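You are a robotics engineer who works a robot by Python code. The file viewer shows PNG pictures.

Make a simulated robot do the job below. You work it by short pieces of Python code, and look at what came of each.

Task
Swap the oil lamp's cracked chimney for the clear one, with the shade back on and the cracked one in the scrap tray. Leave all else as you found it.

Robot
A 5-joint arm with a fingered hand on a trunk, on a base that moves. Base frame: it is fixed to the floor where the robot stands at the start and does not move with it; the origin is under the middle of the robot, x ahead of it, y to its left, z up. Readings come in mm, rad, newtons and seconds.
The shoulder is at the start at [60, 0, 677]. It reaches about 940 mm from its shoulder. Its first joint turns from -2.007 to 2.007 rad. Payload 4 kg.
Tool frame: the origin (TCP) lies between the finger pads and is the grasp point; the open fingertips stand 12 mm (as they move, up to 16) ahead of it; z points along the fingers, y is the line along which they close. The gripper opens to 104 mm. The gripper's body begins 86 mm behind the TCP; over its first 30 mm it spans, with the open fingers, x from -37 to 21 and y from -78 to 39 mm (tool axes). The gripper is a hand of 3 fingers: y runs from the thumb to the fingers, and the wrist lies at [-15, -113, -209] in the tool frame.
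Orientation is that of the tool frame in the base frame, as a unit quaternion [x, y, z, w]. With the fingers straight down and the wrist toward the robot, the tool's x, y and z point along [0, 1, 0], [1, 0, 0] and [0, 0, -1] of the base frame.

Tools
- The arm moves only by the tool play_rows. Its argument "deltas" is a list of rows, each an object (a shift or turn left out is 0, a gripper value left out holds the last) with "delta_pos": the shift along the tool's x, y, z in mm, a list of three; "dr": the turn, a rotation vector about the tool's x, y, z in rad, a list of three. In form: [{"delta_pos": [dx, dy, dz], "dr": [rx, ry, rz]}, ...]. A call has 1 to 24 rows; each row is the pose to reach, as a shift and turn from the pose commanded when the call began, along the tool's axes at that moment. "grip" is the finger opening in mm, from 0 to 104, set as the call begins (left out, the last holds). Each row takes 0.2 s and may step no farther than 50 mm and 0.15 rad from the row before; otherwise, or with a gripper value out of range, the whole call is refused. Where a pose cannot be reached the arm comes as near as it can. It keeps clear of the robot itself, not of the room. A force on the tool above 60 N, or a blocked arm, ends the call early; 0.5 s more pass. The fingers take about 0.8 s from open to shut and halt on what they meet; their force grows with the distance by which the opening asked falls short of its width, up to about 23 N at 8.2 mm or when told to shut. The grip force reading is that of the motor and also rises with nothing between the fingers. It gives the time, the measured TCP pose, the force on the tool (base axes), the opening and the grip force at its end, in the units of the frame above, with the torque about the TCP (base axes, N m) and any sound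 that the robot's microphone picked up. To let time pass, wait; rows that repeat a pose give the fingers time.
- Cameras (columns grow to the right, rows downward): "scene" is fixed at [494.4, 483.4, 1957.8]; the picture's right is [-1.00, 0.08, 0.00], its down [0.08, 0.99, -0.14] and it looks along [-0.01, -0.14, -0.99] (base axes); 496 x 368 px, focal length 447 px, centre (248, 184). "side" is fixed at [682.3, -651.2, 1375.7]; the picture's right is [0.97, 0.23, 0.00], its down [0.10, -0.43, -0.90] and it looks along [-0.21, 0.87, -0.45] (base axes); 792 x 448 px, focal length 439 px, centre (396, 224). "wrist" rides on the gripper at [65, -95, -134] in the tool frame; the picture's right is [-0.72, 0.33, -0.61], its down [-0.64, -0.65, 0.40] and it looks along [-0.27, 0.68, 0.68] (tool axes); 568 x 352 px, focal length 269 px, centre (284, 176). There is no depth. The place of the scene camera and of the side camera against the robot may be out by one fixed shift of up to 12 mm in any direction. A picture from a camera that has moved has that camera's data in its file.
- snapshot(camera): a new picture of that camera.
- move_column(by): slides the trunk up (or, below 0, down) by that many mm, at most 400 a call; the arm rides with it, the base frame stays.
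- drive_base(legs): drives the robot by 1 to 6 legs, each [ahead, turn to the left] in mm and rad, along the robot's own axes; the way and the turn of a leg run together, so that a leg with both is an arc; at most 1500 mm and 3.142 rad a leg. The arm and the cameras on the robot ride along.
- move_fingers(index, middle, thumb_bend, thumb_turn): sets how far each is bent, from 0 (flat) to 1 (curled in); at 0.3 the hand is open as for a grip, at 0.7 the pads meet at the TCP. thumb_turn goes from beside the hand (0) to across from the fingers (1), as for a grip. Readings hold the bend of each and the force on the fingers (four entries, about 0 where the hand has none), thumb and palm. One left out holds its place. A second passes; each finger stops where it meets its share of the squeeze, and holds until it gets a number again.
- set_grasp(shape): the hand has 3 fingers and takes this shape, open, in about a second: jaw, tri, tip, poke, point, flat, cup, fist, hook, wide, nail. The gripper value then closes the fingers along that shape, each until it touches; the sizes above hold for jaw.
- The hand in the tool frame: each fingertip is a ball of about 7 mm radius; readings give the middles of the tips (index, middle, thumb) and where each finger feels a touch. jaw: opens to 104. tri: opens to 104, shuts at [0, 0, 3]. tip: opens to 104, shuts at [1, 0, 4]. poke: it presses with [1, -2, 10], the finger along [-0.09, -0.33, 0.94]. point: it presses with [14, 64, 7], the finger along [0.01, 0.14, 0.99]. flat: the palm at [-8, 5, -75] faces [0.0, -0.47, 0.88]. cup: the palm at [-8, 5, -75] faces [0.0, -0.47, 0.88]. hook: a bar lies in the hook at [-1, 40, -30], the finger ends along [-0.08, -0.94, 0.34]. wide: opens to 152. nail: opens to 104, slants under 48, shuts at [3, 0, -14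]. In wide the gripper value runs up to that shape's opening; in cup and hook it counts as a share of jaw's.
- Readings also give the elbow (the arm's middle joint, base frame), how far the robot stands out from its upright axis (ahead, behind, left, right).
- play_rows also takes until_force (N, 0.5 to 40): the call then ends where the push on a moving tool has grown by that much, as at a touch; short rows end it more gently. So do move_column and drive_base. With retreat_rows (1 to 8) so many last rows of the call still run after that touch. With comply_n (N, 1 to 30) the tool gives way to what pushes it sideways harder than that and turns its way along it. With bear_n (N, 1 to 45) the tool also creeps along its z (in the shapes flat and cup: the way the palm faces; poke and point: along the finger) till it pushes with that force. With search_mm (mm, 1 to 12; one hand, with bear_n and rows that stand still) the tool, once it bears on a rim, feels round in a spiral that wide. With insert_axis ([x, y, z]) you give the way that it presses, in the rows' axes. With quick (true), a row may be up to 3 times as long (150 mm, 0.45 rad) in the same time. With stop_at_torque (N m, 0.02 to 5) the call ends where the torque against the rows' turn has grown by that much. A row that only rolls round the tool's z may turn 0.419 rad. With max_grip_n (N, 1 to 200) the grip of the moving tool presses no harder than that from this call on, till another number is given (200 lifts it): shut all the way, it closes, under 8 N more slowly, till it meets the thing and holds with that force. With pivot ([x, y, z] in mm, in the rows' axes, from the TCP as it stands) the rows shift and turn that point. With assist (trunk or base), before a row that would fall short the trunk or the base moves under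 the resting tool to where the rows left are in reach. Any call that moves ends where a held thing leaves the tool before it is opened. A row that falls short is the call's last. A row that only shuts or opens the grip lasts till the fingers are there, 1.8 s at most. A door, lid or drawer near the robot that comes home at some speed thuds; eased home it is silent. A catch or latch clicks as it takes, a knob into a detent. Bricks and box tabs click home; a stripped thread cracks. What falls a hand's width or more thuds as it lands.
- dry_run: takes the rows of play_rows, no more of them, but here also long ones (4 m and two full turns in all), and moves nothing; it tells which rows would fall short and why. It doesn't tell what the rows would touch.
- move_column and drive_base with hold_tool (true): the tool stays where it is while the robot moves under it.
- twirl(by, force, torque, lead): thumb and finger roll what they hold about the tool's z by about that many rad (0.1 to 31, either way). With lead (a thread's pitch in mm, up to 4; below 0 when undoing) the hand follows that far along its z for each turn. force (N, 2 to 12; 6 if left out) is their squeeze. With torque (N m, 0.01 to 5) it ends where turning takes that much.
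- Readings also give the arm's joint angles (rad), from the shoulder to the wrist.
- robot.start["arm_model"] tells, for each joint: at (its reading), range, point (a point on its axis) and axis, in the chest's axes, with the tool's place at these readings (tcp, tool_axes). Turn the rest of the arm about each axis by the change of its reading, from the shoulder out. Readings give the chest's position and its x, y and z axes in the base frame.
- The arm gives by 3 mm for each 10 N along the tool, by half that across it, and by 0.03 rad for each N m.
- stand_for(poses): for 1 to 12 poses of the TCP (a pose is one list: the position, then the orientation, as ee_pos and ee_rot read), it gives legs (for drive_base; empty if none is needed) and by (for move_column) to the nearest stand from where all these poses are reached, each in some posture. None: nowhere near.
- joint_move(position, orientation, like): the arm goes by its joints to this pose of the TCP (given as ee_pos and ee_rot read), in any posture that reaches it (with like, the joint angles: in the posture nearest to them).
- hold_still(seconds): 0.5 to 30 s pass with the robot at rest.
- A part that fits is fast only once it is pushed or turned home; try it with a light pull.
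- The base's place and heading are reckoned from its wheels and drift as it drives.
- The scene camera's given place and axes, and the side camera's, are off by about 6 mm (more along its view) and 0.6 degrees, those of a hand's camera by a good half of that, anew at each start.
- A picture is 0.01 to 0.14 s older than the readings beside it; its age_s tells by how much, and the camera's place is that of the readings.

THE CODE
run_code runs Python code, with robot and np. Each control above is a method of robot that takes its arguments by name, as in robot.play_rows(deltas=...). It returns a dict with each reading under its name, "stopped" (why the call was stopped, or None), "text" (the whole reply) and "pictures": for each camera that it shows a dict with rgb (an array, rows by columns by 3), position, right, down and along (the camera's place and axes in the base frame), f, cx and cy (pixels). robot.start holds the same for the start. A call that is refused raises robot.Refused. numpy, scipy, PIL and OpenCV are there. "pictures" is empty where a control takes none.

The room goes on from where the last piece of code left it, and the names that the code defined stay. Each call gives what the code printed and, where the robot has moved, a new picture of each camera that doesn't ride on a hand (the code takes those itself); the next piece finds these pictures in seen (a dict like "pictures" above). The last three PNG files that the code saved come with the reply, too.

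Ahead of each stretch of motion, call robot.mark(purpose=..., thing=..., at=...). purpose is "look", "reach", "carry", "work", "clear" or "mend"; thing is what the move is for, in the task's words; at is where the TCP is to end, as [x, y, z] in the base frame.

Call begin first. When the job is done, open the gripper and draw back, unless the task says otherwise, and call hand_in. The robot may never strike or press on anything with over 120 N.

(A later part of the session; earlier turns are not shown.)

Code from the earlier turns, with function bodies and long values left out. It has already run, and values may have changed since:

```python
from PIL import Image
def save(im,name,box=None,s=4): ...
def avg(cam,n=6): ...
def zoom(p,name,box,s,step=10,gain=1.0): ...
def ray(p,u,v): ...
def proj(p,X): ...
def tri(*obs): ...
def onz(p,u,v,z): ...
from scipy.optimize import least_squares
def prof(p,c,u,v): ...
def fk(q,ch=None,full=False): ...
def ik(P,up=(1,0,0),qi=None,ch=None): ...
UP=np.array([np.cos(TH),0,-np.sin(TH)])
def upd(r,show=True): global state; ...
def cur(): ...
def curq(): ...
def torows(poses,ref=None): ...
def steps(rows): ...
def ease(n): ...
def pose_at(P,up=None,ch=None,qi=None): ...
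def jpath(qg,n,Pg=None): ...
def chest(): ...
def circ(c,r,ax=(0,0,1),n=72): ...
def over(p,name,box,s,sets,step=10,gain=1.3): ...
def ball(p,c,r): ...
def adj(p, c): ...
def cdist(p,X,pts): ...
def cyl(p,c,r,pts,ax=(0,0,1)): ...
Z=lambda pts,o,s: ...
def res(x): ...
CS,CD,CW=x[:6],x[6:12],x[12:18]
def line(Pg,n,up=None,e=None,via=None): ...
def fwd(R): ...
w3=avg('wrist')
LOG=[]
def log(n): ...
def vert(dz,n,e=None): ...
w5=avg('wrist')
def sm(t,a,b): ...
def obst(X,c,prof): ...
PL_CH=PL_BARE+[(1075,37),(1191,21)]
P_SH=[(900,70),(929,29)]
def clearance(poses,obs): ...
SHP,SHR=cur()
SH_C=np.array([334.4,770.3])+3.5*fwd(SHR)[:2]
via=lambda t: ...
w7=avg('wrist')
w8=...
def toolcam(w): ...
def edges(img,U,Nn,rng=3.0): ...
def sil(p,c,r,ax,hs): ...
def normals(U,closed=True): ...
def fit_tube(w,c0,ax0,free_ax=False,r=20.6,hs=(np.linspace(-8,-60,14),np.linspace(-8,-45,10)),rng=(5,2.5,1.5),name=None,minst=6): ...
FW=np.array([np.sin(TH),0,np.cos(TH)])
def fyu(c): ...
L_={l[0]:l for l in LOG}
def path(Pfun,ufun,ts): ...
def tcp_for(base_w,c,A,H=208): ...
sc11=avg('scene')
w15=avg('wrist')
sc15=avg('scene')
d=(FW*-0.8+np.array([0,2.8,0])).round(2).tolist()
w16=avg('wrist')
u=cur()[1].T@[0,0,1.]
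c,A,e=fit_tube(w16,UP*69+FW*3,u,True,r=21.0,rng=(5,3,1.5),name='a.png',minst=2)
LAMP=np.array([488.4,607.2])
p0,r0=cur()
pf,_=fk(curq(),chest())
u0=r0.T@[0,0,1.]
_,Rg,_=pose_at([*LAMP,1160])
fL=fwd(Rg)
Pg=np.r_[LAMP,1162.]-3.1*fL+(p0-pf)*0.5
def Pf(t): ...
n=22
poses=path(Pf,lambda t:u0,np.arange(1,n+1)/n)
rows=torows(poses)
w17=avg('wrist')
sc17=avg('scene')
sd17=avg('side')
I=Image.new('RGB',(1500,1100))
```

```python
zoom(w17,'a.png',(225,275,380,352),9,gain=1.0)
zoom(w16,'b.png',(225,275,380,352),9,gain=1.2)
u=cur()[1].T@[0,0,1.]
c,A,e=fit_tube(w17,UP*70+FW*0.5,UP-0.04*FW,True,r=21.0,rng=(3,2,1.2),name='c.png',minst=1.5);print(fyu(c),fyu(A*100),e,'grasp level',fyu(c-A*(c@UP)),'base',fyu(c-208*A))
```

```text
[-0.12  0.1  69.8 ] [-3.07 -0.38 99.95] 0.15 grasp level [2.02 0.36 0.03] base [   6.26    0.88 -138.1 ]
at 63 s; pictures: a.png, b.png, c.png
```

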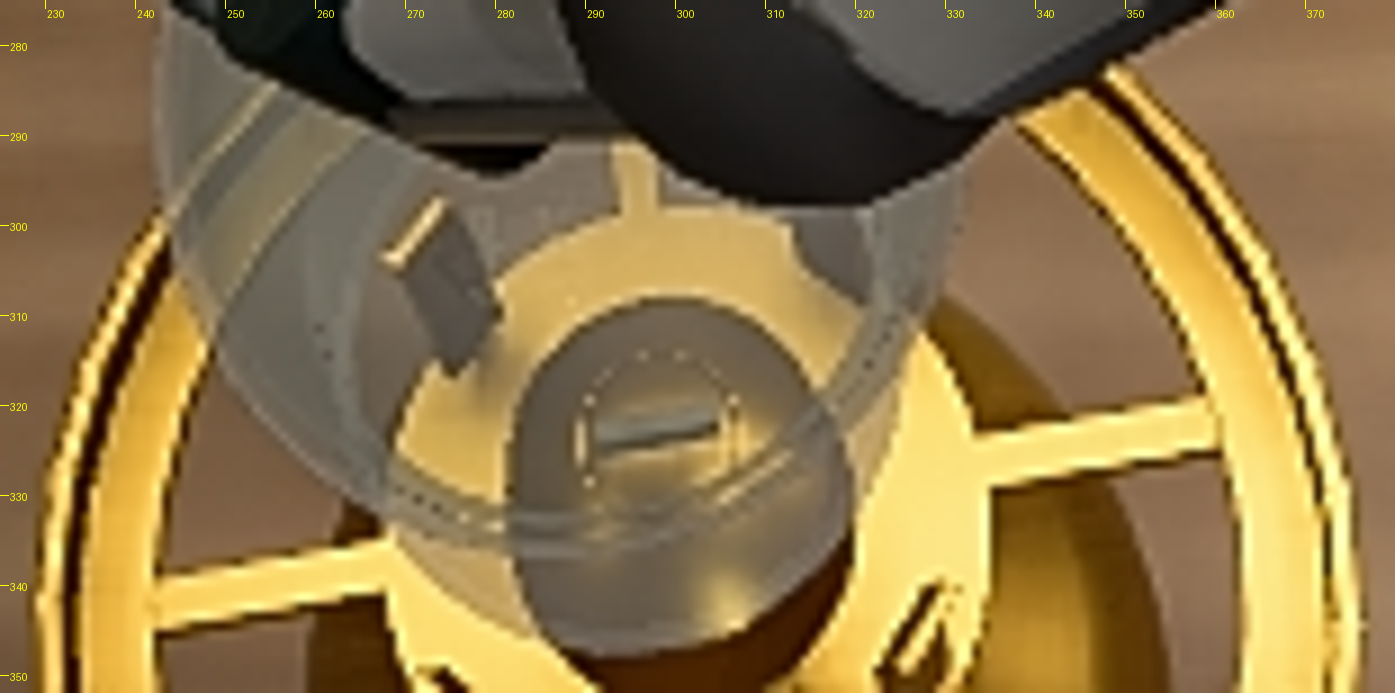

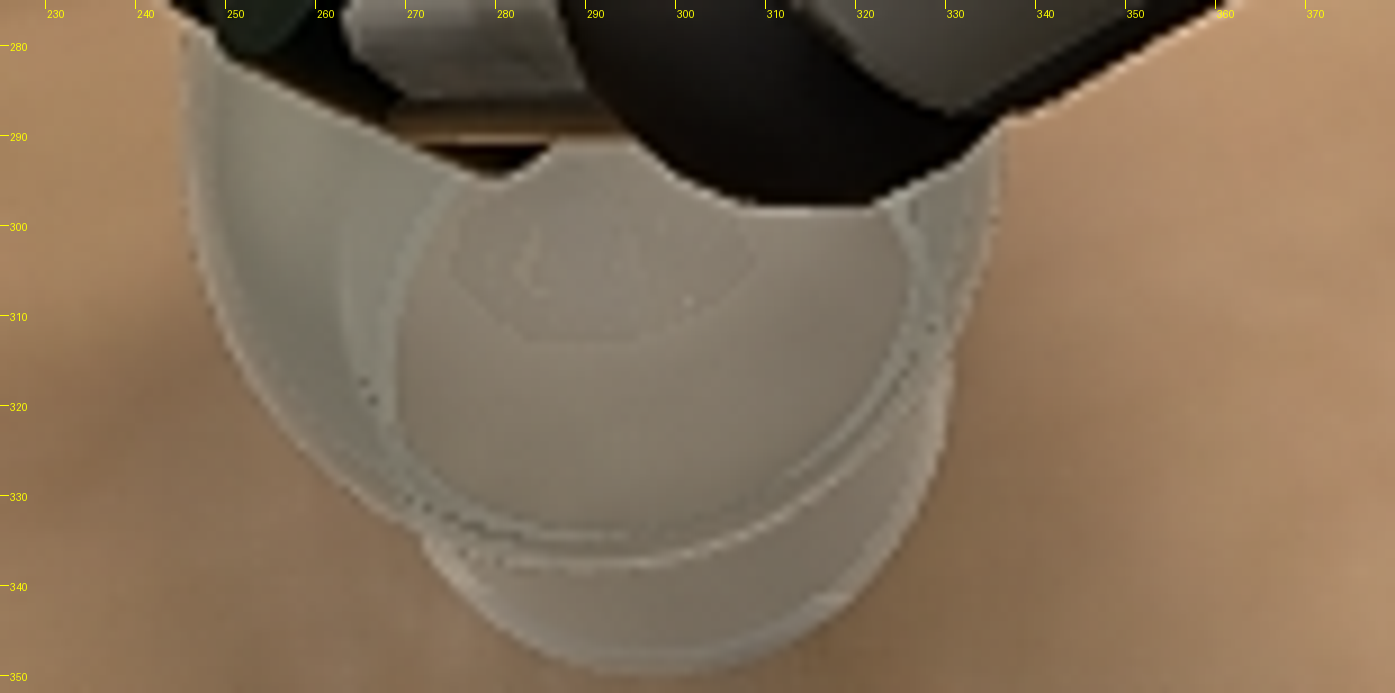

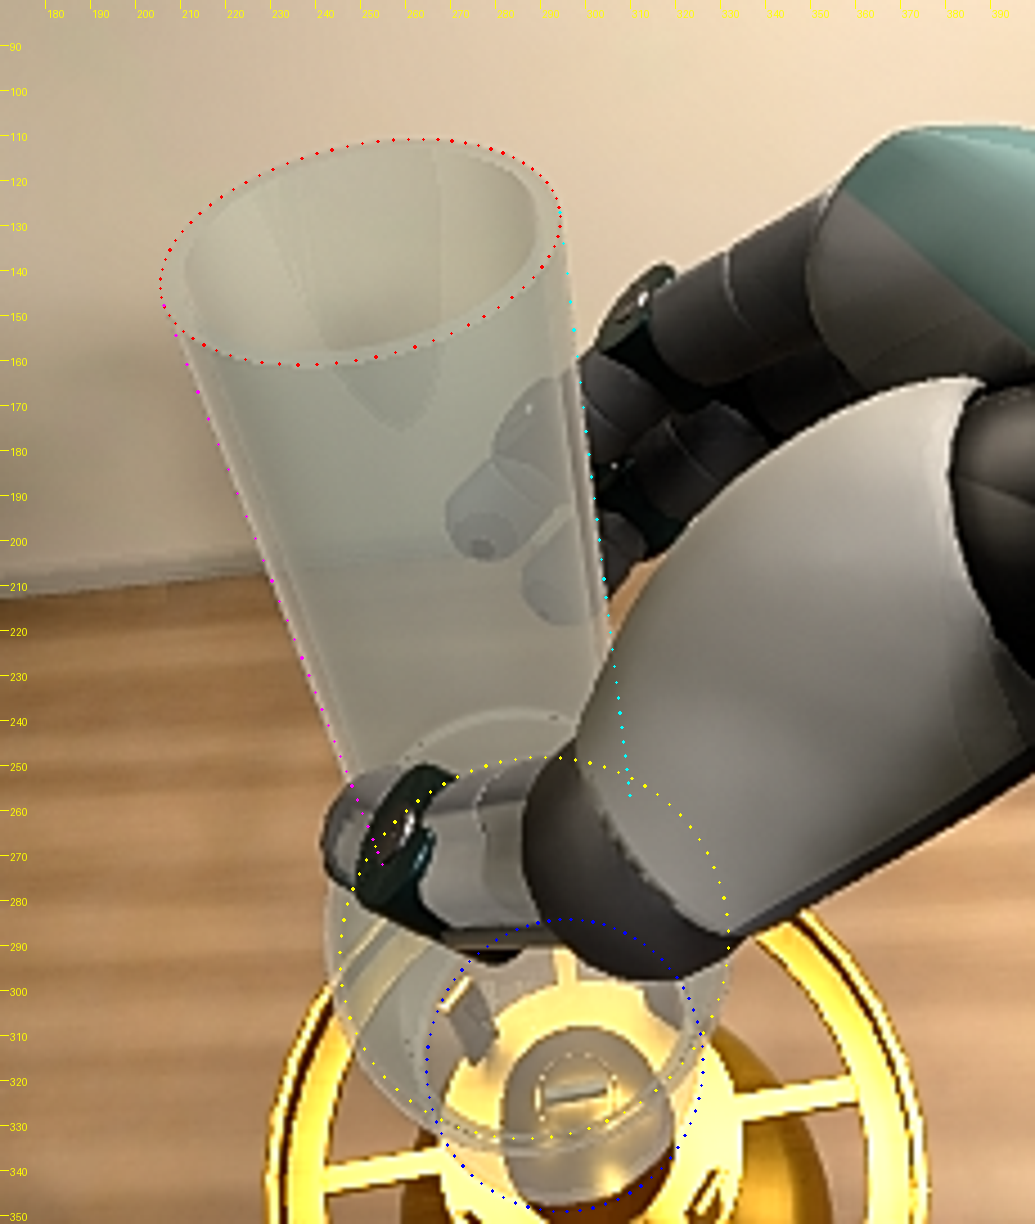

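```python
O=(225,275)
b17=Z([(905,380),(895,450),(865,520),(800,595),(720,640),(630,657),(540,643),(470,617),(410,572)],O,9)
b16=Z([(952,390),(940,470),(900,540),(840,605),(750,660),(660,677),(560,660),(480,612),(428,555)],O,9)
pl=Z([(497,275),(600,218),(700,207),(780,220),(940,355),(972,420),(992,510),(988,590),(970,670),(388,600),(405,680),(420,370)],O,9)
rg=Z([(215,350),(175,470),(152,660),(300,195),(1040,145),(1150,270),(1215,400),(1240,560),(1238,670)],O,9)
def fitc(w,pts,h,r,u,fixr=False,ax=None):
    p=toolcam(w);f_=FW-u*(FW@u);y_=np.cross(f_,u)*-1;y_=y_*np.sign(y_[1]);ax=u if ax is None else ax
    F=least_squares(lambda x:np.r_[cdist(p,circ(u*h+f_*x[0]+y_*x[1],x[2],ax,180),pts),(x[2]-r)*(100 if fixr else .01)],[3,0,r]);return F.x.round(2),np.sqrt(np.mean(F.fun**2)).round(2)
u17=cur()[1].T@[0,0,1.];u16=LOG[-2][2].T@[0,0,1.]
for fx,r_ in((False,30),(True,29.5),(True,29)):
    print('base16',fitc(w16,b16,-138.3,r_,u16,fx),'base17',fitc(w17,b17,-138.3,r_,u17,fx,A))
for h in(-179,-181,-183): print(h,'plate',fitc(w17,pl,h,36,u17),'ring',fitc(w17,rg,h,65,u17))
P,R=cur();print('lamp est in tool',fyu(R.T@(np.r_[LAMP,P[2]]-P)))
# scene and side: foot against gallery
a=adj(sc17,CS);b=adj(sd17,CD)
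cw=P+R@c;Aw=R@A
sets=[circ(cw,21,Aw),circ(cw-208*Aw,29.5,Aw),circ(cw-150*Aw,36.5,Aw),circ([*LAMP,982],36)]
over(a,'a.png',(225,275,295,345),14,sets,gain=1.2);over(b,'b.png',(405,95,460,165),14,sets,gain=1.2)
print('plate centre by scene',onz(adj(sc11,CS),258.9,307.2,982))
```

```text
base16 (array([ 3.25,  2.59, 31.69]), np.float64(0.19)) base17 (array([ 7.83,  2.25, 31.41]), np.float64(0.33))
base16 (array([ 1.84,  0.31, 29.5 ]), np.float64(0.71)) base17 (array([ 6.47,  0.35, 29.5 ]), np.float64(0.63))
base16 (array([ 1.52, -0.21, 29.  ]), np.float64(0.88)) base17 (array([ 6.13, -0.15, 29.  ]), np.float64(0.76))
-179 plate (array([ 4.75, -0.88, 36.35]), np.float64(0.19)) ring (array([ 4.46, -1.01, 63.87]), np.float64(0.42))
-181 plate (array([ 5.17, -0.29, 36.58]), np.float64(0.19)) ring (array([ 4.88, -0.42, 64.28]), np.float64(0.42))
-183 plate (array([ 5.59,  0.31, 36.81]), np.float64(0.19)) ring (array([ 5.3 ,  0.17, 64.69]), np.float64(0.42))
lamp est in tool [ 4.26 -2.26  0.01]
plate centre by scene [490.094 608.988 982.   ]
at 63 s; pictures: a.png, b.png
```

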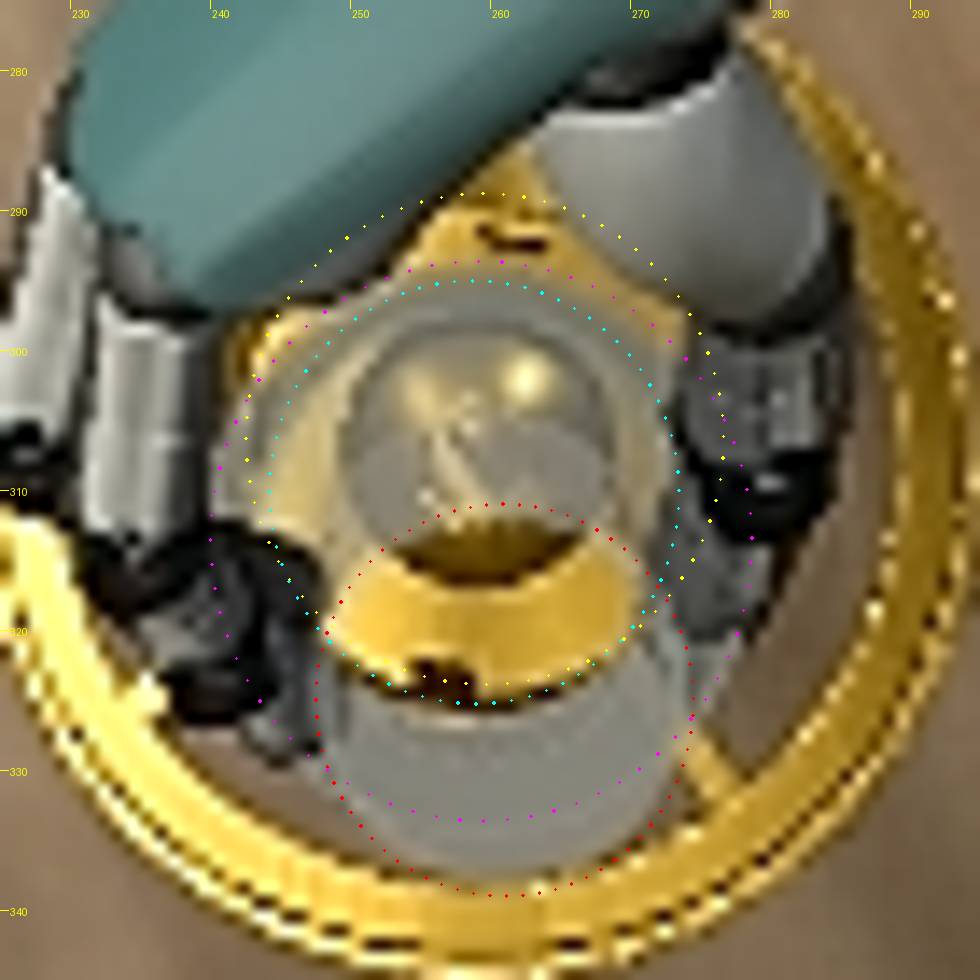

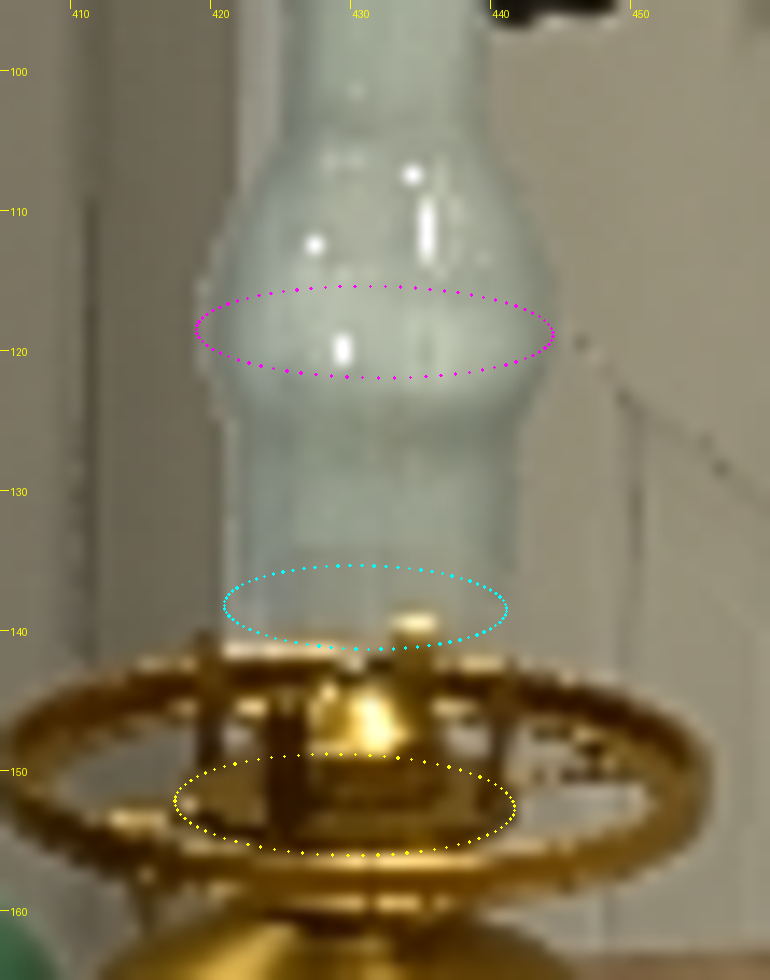

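```python
P,R=cur();u=R.T@[0,0,1.];f_=FW-u*(FW@u);y_=np.array([0,1.,0])-u*u[1]
rows=[]
for k in range(1,17):
    dz=3.0*k
    rows.append({'delta_pos':(-u*dz+f_*(-1.7*sm(dz,0,8)+3.8*sm(dz,24,42))+y_*(-1.0*sm(dz,0,8))).round(2).tolist()})
robot.mark(purpose='carry',thing='clear chimney',at=[489.5,605,1121])
upd(robot.play_rows(deltas=rows,until_force=2.0));log('seated?')
w18=avg('wrist');sc18=avg('scene');sd18=avg('side')
c,A,e=fit_tube(w18,UP*70+FW*1.5,UP-0.01*FW,True,r=21.0,rng=(4,2,1.2),name='c.png',minst=1.5);P,R=cur();print(fyu(c),fyu(A*100),e,'top',P+R@c,'base',P+R@(c-208*A),R@A)
zoom(w18,'a.png',(215,265,380,352),8,gain=1.0)
zoom(sd18,'b.png',(395,70,470,175),11,gain=1.3)
```

```text
{'stopped': "stopped in row 16: the force on the tool changed by as much as was asked; the commanded pose now lies on the row's line, as far along as the tool got", 'clock': 66.7, 'ee_pos': [490.0, 605.9, 1120.5], 'ee_rot': [0.606, 0.675, 0.281, -0.314], 'contact_force': [-0.4, -1.0, -0.1], 'moment': [0.0, -0.08, 0.03], 'width': 37.3, 'grasp_force': 10.9, 'finger forces': [5.6, 4.1, 0.1, 0.0, 9.9, 0.0], 'fingertips': [[6.3, 26.0, 4.0], [-10.8, 26.1, 3.0], [1.0, -26.8, 3.2]], 'chest position': [0.9, -0.4, 1100.4]}
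['touch: [[5.7, 21.1, 3.5], [-10.2, 21.0, 3.9], [0.1, -21.6, 3.3]]', "stopped in row 16: the force on the tool changed by as much as was asked; the commanded pose now lies on the row's line, as far along as the tool got"]
seated? read [ 490.   605.9 1120.5] fk [ 489.587  605.203 1120.269] up [ 0.764 -0.001 -0.645] [ 0.764 -0.    -0.645]
[ 2.37  1.21 70.17] [-0.16  1.23 99.99] 0.16 top [ 491.006  608.6   1190.659] base [488.232 608.025 982.678] [0.013 0.003 1.   ]
at 67 s; pictures: scene, side, c.png, a.png, b.png
```

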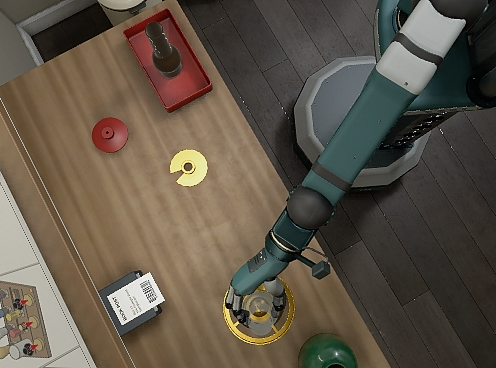

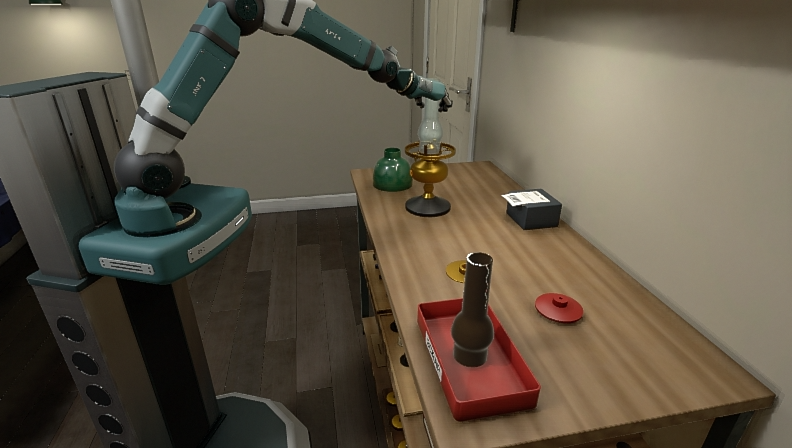

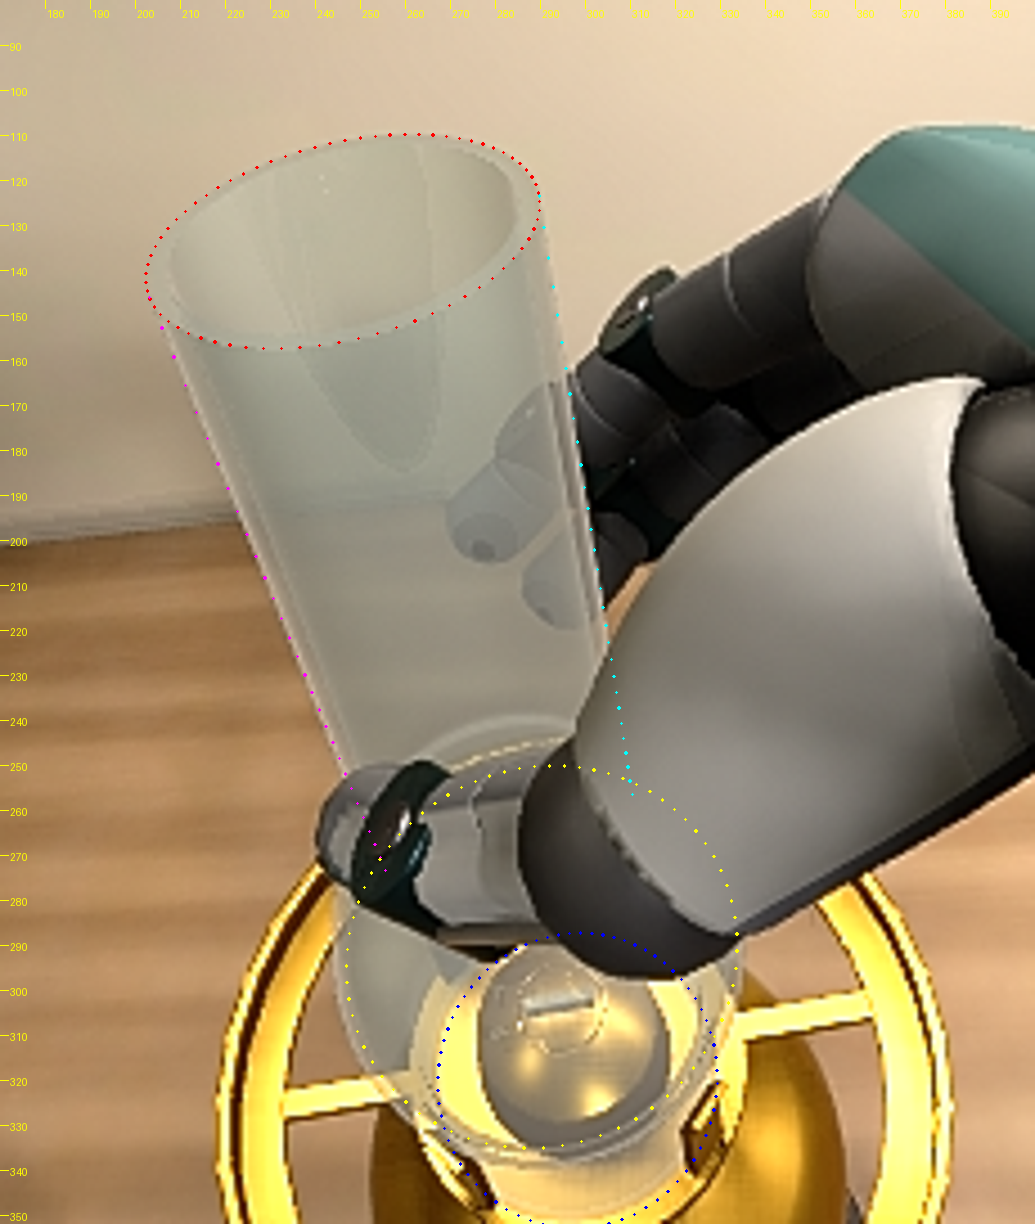

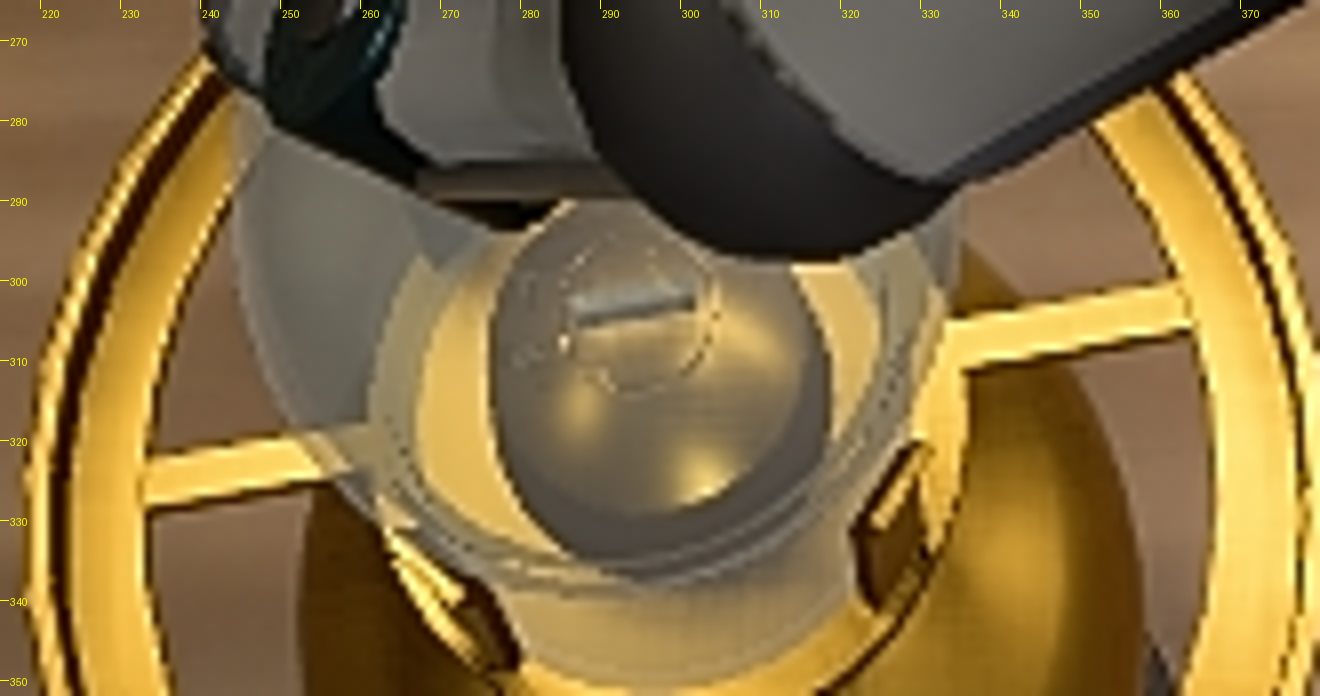

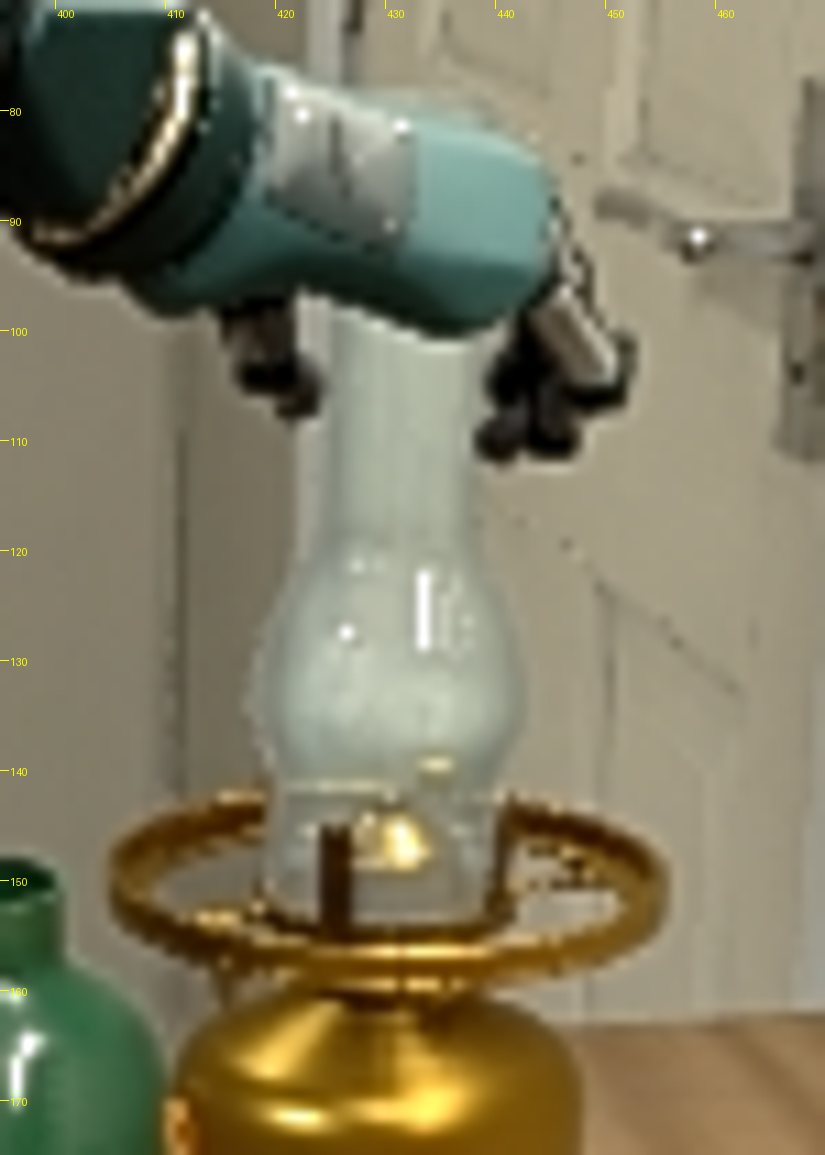

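```python
robot.mark(purpose='clear',thing='clear chimney',at=cur()[0].tolist())
upd(robot.play_rows(deltas=[{'delta_pos':[0,0,0]}],grip=88));log('released new')
w19=avg('wrist');P,R=cur();u=R.T@[0,0,1.]
c,A,e=fit_tube(w19,UP*70+FW*2.3,u,False,r=21.0,rng=(4,2,1.2),name='a.png',minst=1.5);pf,Rf=fk(curq(),chest());print(fyu(c),e,'top',P+R@c,pf+Rf@c)
NEWTOP=(P+R@c+pf+Rf@c)/2
p0,r0=cur();u0=r0.T@[0,0,1.];f0=fwd(r0)
SHG=np.array([334.2,770.4,924.6]);fS=fwd(SHR);PS=SHG-30*fS+[0,0,60]
def Pf(t):
    a=p0-40*f0*sm(t,0,0.36)
    return np.r_[a[:2]+(PS[:2]-a[:2])*sm(t,0.26,0.88),p0[2]+(1245-p0[2])*sm(t,0,0.42)+(PS[2]-1245)*sm(t,0.48,1)]
n=22;poses=path(Pf,lambda t:u0+(UP-u0)*t,np.arange(1,n+1)/n);rows=torows(poses);print(steps(rows))
print(clearance([cur()]+poses,[(LAMP,PL_CH),(SH_C,P_SH)]));print(robot.dry_run(deltas=rows)['text'])
s=avg('scene');zoom(s,'b.png',(215,260,375,368),7)
```

```text
{'stopped': None, 'clock': 67.8, 'ee_pos': [489.9, 606.0, 1120.5], 'ee_rot': [0.606, 0.675, 0.281, -0.314], 'contact_force': [0.2, 0.0, -0.5], 'moment': [-0.03, -0.01, 0.04], 'width': 88.6, 'grasp_force': 0.1, 'finger forces': [0.1, 0.1, 0.0, 0.1, 0.0, 0.1], 'fingertips': [[5.5, 50.8, 3.3], [-10.8, 50.9, 3.9], [-0.9, -52.0, 3.0]], 'chest position': [0.9, -0.4, 1100.4]}
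['mean force: [-0.22, -0.08, 0.03]']
released new read [ 489.9  606.  1120.5] fk [ 489.455  605.043 1119.934] up [ 0.764 -0.001 -0.645] [ 0.764 -0.003 -0.645]
[ 2.54  0.02 69.86] 0.18 top [ 489.706  608.741 1190.351] [ 489.374  607.797 1189.784]
(np.float64(40.5), np.float64(0.034))
[[ 19.  19.  19.  20.  22.  25.  32.  42.  42.  38.  34.  33.  31.  27.  21.  26.  41.  53.  58.  52.  44.  34.  31.]
 [245. 248. 259. 275. 295. 315. 335. 348. 354. 351. 342. 332. 315. 291. 260. 225. 187. 148. 113.  84.  64.  51.  48.]]
every row is in reach
fingertips at the last pose, as now bent (base frame): [[390.0, 767.0, 986.0], [394.0, 756.0, 973.0], [295.0, 726.0, 982.0]]
at 68 s; pictures: scene, side, a.png, b.png
```

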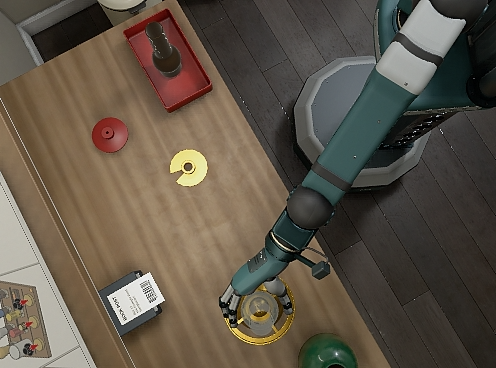

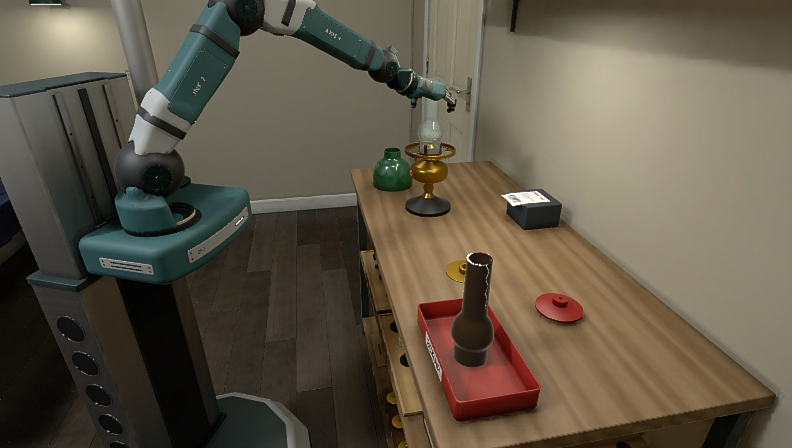

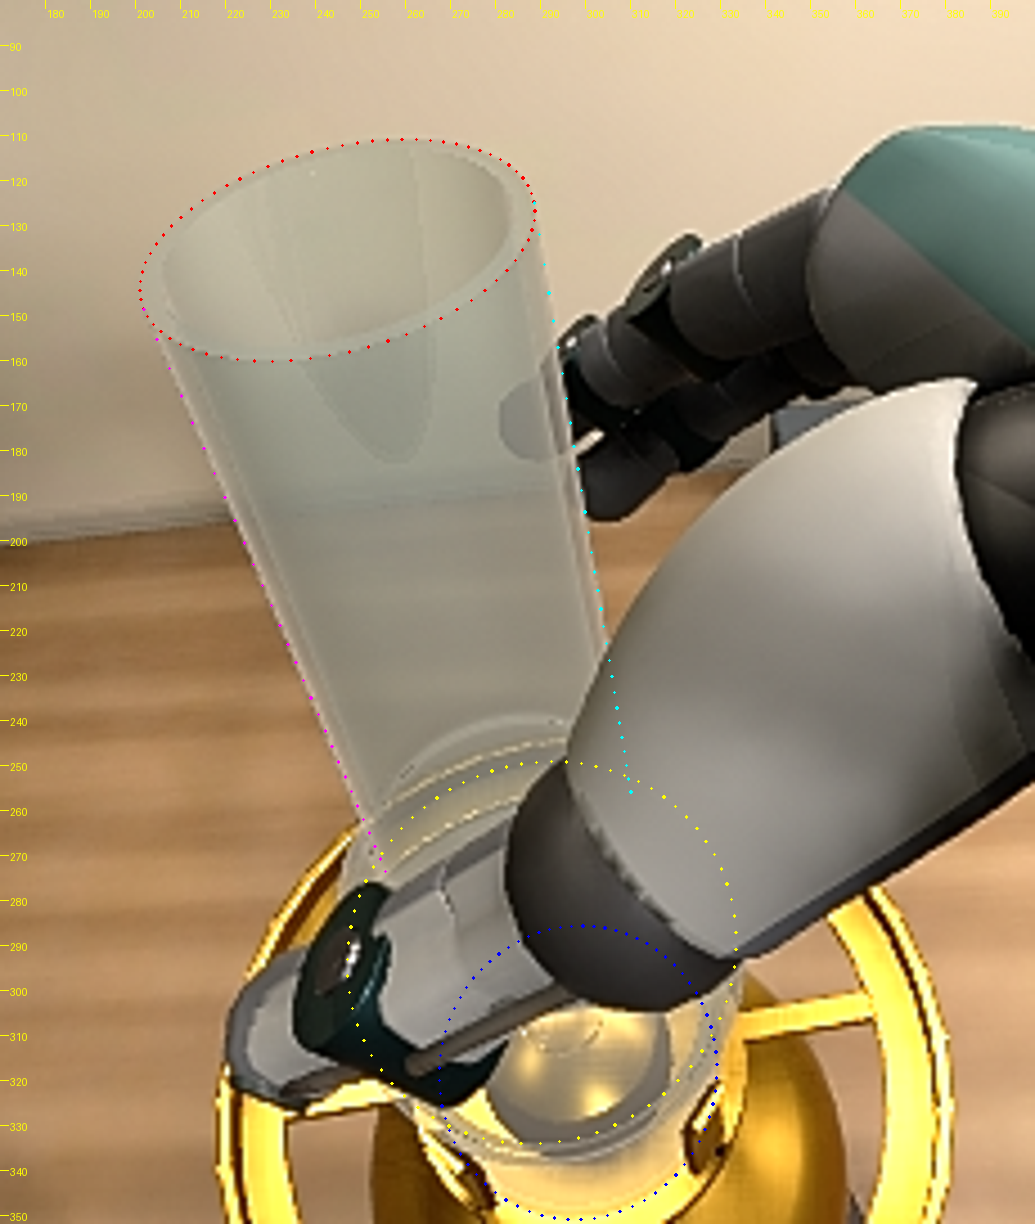

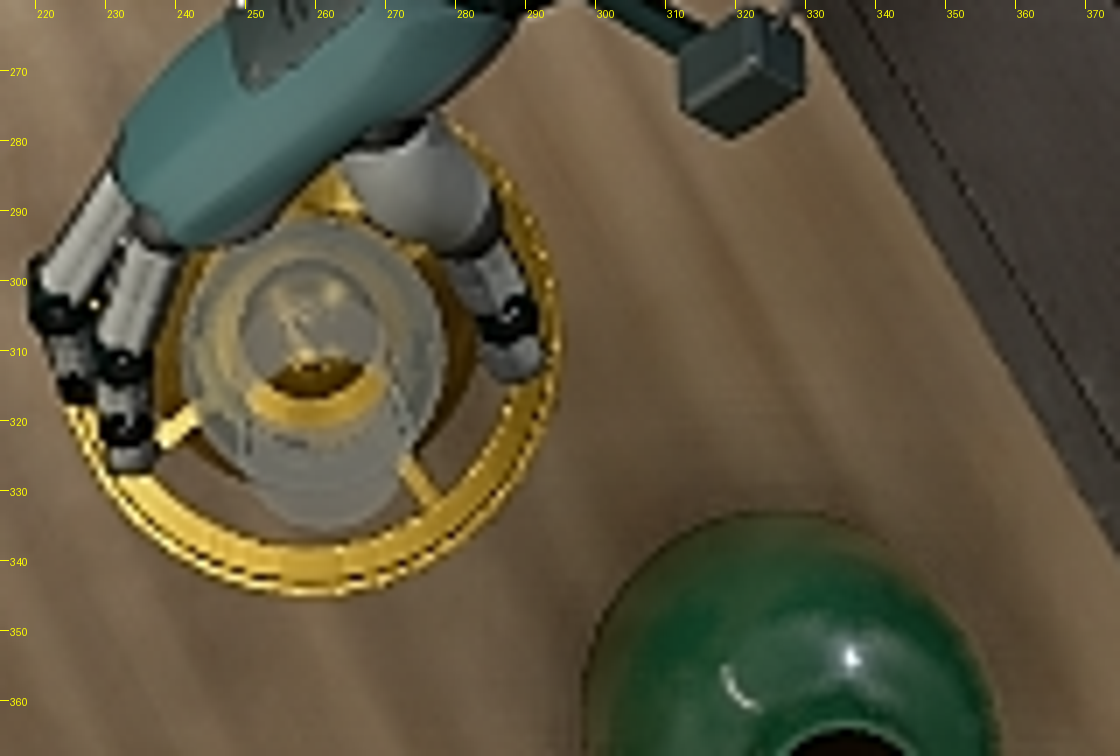

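```python
PS=SHG-14*fS+[0,0,50]
def Pf(t):
    a=p0-36*f0*sm(t,0,0.36)
    return np.r_[a[:2]+(PS[:2]-a[:2])*sm(t,0.25,0.82),p0[2]+(1245-p0[2])*sm(t,0,0.4)+(PS[2]-1245)*sm(t,0.5,1)]
n=23;poses=path(Pf,lambda t:u0+(UP-u0)*t,np.arange(1,n+1)/n);rows=torows(poses);print(steps(rows))
cl=clearance([cur()]+poses,[(LAMP,PL_CH),(SH_C,P_SH)]);print(cl)
assert cl[0,6:].min()>25 and steps(rows)[0]<49
robot.mark(purpose='reach',thing='shade',at=SHG.tolist())
upd(robot.play_rows(deltas=rows));log('pre shade')
def fit_neck(w,c0,ax,r=28.9,rng=(5,2.5,1.2),name=None,mask=None):
    p=toolcam(w);c=np.array(c0,float)
    for g in rng:
        X=circ(c,r,ax,90);U=proj(p,X);Nn=normals(U);m=np.ones(len(U),bool) if mask is None else mask(U)
        E,s=edges(w['rgb'],U[m],Nn[m],g);E=E[s>5]
        F=least_squares(lambda x:np.r_[cdist(p,circ(x,r,ax,120),E),(x-c0)@ax/0.3],c,loss='soft_l1',f_scale=.4);c=F.x
    if name: over(p,name,(170,130,400,352),5,[circ(c,r,ax),circ(c-24*ax,r,ax),circ(c-130*ax,69.5,ax)],gain=1.4)
    return c,np.sqrt(np.mean(F.fun**2)).round(2)
w20=avg('wrist');P,R=cur();u=R.T@[0,0,1.]
c0=R.T@(np.r_[SH_C,928.5]-P);pt=toolcam(w20)
over(pt,'a.png',(170,130,400,352),5,[circ(c0,28.9,u),circ(c0-24*u,28.9,u),circ(c0-130*u,69.5,u)],gain=1.4)
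c7,e=fit_neck(w7,UP*4+FW*5,UP,name='b.png',mask=lambda U:(U[:,0]<296));print('release',fyu(c7),e)
c4,e=fit_neck(w5,UP*4+FW*5,UP,mask=lambda U:(U[:,0]<268)&(U[:,1]<255));print('held',fyu(c4),e)
```

```text
(np.float64(39.3), np.float64(0.036))
[[ 19.  19.  19.  20.  21.  23.  30.  39.  39.  36.  34.  36.  46.  52.  51.  57.  59.  68.  76.  69.  62.  47.  37.  34.]
 [245. 248. 259. 274. 293. 313. 333. 346. 351. 347. 338. 329. 319. 303. 279. 248. 211. 173. 136. 102.  73.  51.  39.  34.]]
{'stopped': None, 'clock': 72.9, 'ee_pos': [338.8, 758.4, 973.9], 'ee_rot': [0.509, 0.75, 0.237, -0.349], 'contact_force': [-0.2, 0.6, -0.4], 'moment': [0.01, 0.01, -0.03], 'width': 88.9, 'grasp_force': 0.1, 'finger forces': [0.0, 0.0, 0.0, 0.1, 0.0, 0.0], 'fingertips': [[5.5, 50.8, 3.3], [-10.8, 50.9, 3.9], [-0.9, -52.0, 3.0]], 'chest position': [0.9, -0.3, 1100.4]}
[]
pre shade read [338.8 758.4 973.9] fk [338.551 757.391 976.23 ] up [ 0.765  0.    -0.644] [ 0.764 -0.    -0.645]
release [ 9.91  5.46 -3.75] 3.48
held [ 2.12 -1.66  3.98] 0.53
at 73 s; pictures: scene, side, a.png, b.png
```

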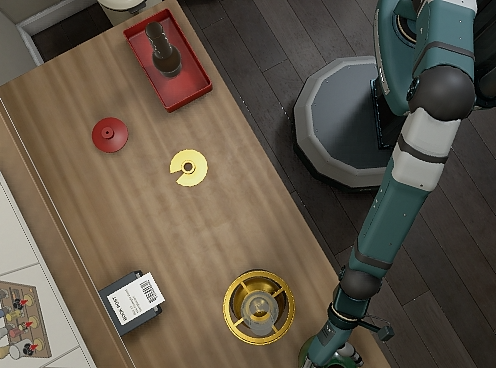

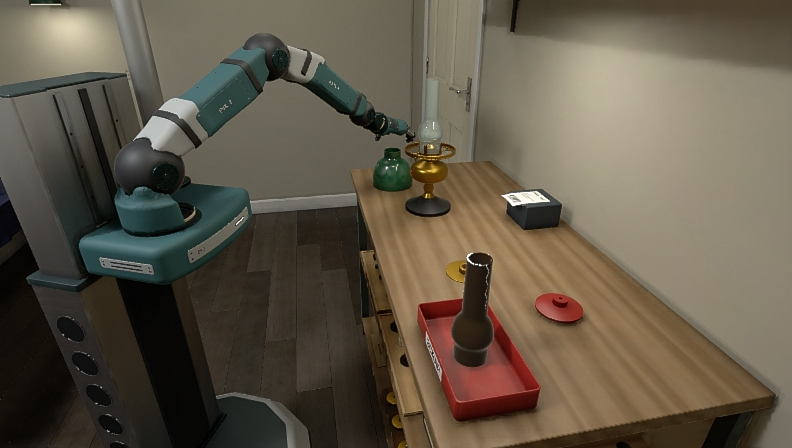

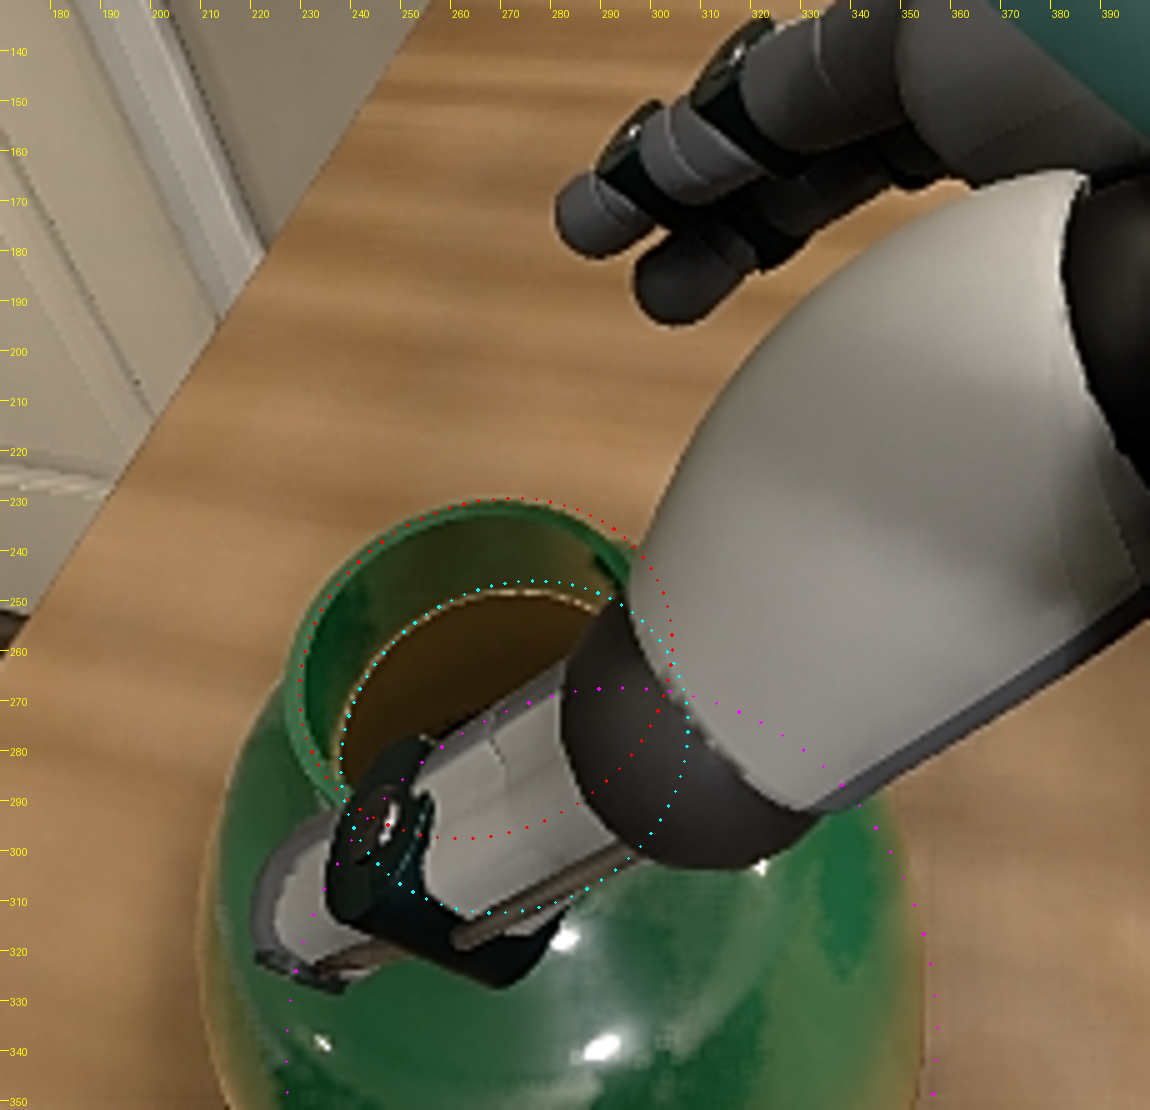

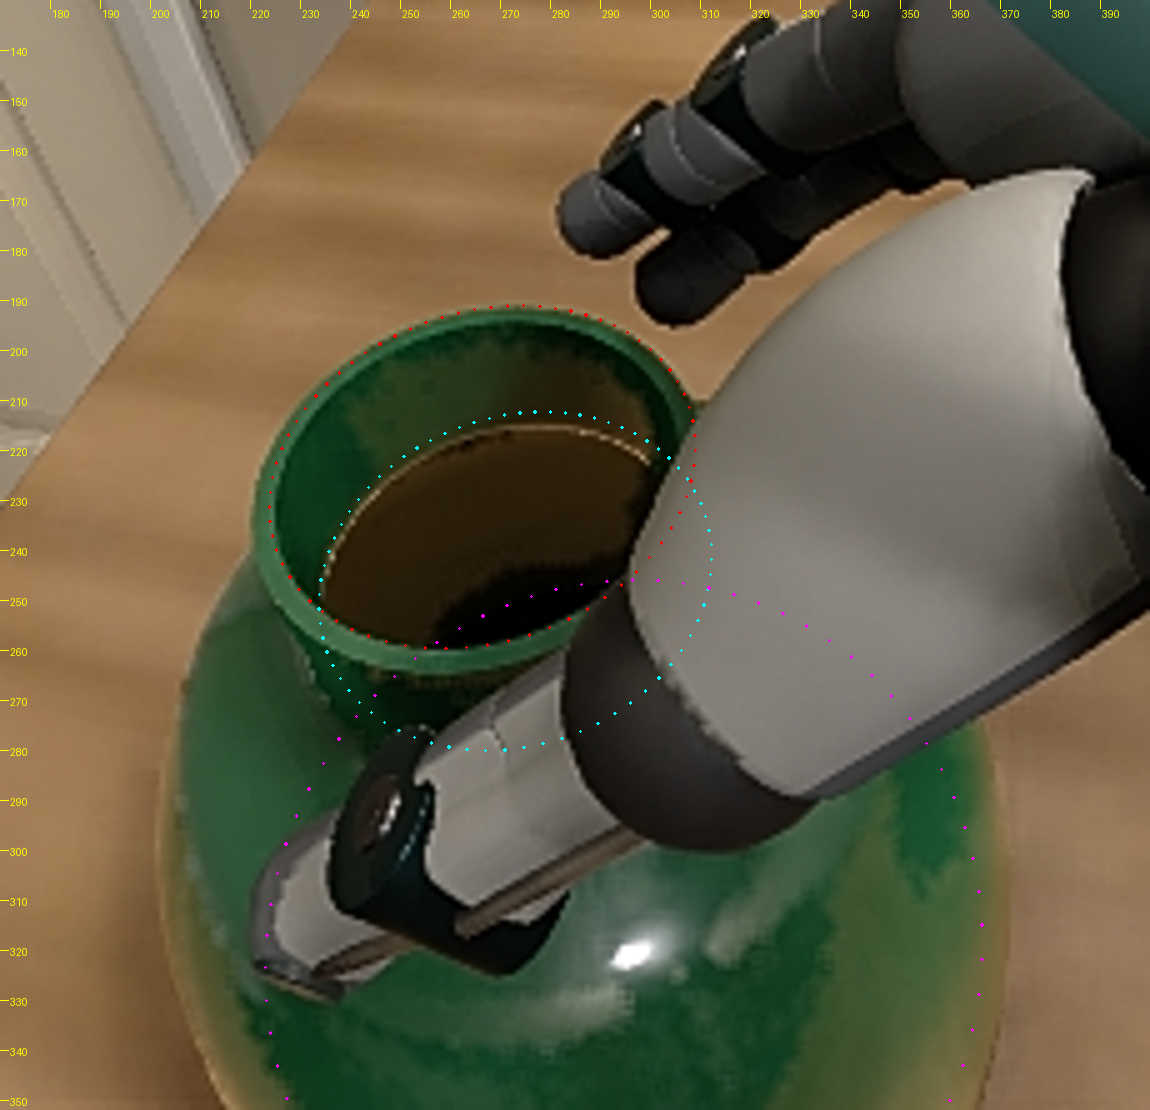

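```python
p0,r0=cur();pf,_=fk(curq(),chest());pe=0.35*p0+0.65*pf
Gt=np.array([334.1,770.4,924.6])+(p0-pe)
u0=r0.T@[0,0,1.];n=7
poses=path(lambda t:np.r_[p0[:2]+(Gt[:2]-p0[:2])*sm(t,0,0.75),p0[2]+(Gt[2]-p0[2])*sm(t,0,1)],lambda t:u0,np.arange(1,n+1)/n)
upd(robot.play_rows(deltas=torows(poses),grip=78));log('at shade')
w21=avg('wrist')
I=Image.new('RGB',(1500,760))
for i,w in enumerate((w3,w7,w21)):
    J=zoom(w,'a.png',(195,165,320,352),4,gain=1.5);I.paste(J,(i*500,0))
I.save('a.png')
# far and left outer rim only, against the bench
def neck2(w,h,c0=None):
    p=toolcam(w);x=np.array([4.5,-1.]) if c0 is None else np.array(c0)
    for g in (3,1.5,1.2):
        U=proj(p,circ(UP*h+FW*x[0]+[0,x[1],0],29.3,UP,120));Nn=normals(U);cu=U.mean(0)
        m=(U[:,1]<cu[1]+8)&(U[:,0]<268)&((U[:,1]<cu[1]-10)|(U[:,0]<cu[0]))
        E,s=edges(w['rgb'],U[m],Nn[m],g);E=E[s>4]
        F=least_squares(lambda x:cdist(p,circ(UP*h+FW*x[0]+[0,x[1],0],29.3,UP,120),E),x,loss='soft_l1',f_scale=.4);x=F.x
    return x.round(2),np.sqrt(np.mean(F.fun**2)).round(2),len(E)
for nm,w in(('held',w5),('release',w7),('now',w21)): print(nm,neck2(w,4.0))
```

```text
{'stopped': None, 'clock': 74.8, 'ee_pos': [333.2, 770.4, 924.9], 'ee_rot': [0.505, 0.751, 0.238, -0.352], 'contact_force': [0.3, 0.1, -0.1], 'moment': [-0.04, -0.03, -0.03], 'width': 80.0, 'grasp_force': 0.0, 'finger forces': [0.0, 0.1, 0.0, 0.0, 0.1, 0.0], 'fingertips': [[6.5, 46.5, 3.6], [-10.7, 45.8, 4.9], [-0.1, -46.7, 3.2]], 'chest position': [0.9, -0.3, 1100.4]}
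[]
at shade read [333.2 770.4 924.9] fk [334.082 769.924 924.605] up [ 0.769  0.002 -0.639] [ 0.77  -0.    -0.638]
held (array([ 5.  , -1.91]), np.float64(0.11), 33)
release (array([ 5.21, -2.11]), np.float64(0.14), 33)
now (array([ 5.06, -1.4 ]), np.float64(0.09), 32)
at 75 s; pictures: scene, side, a.png
```

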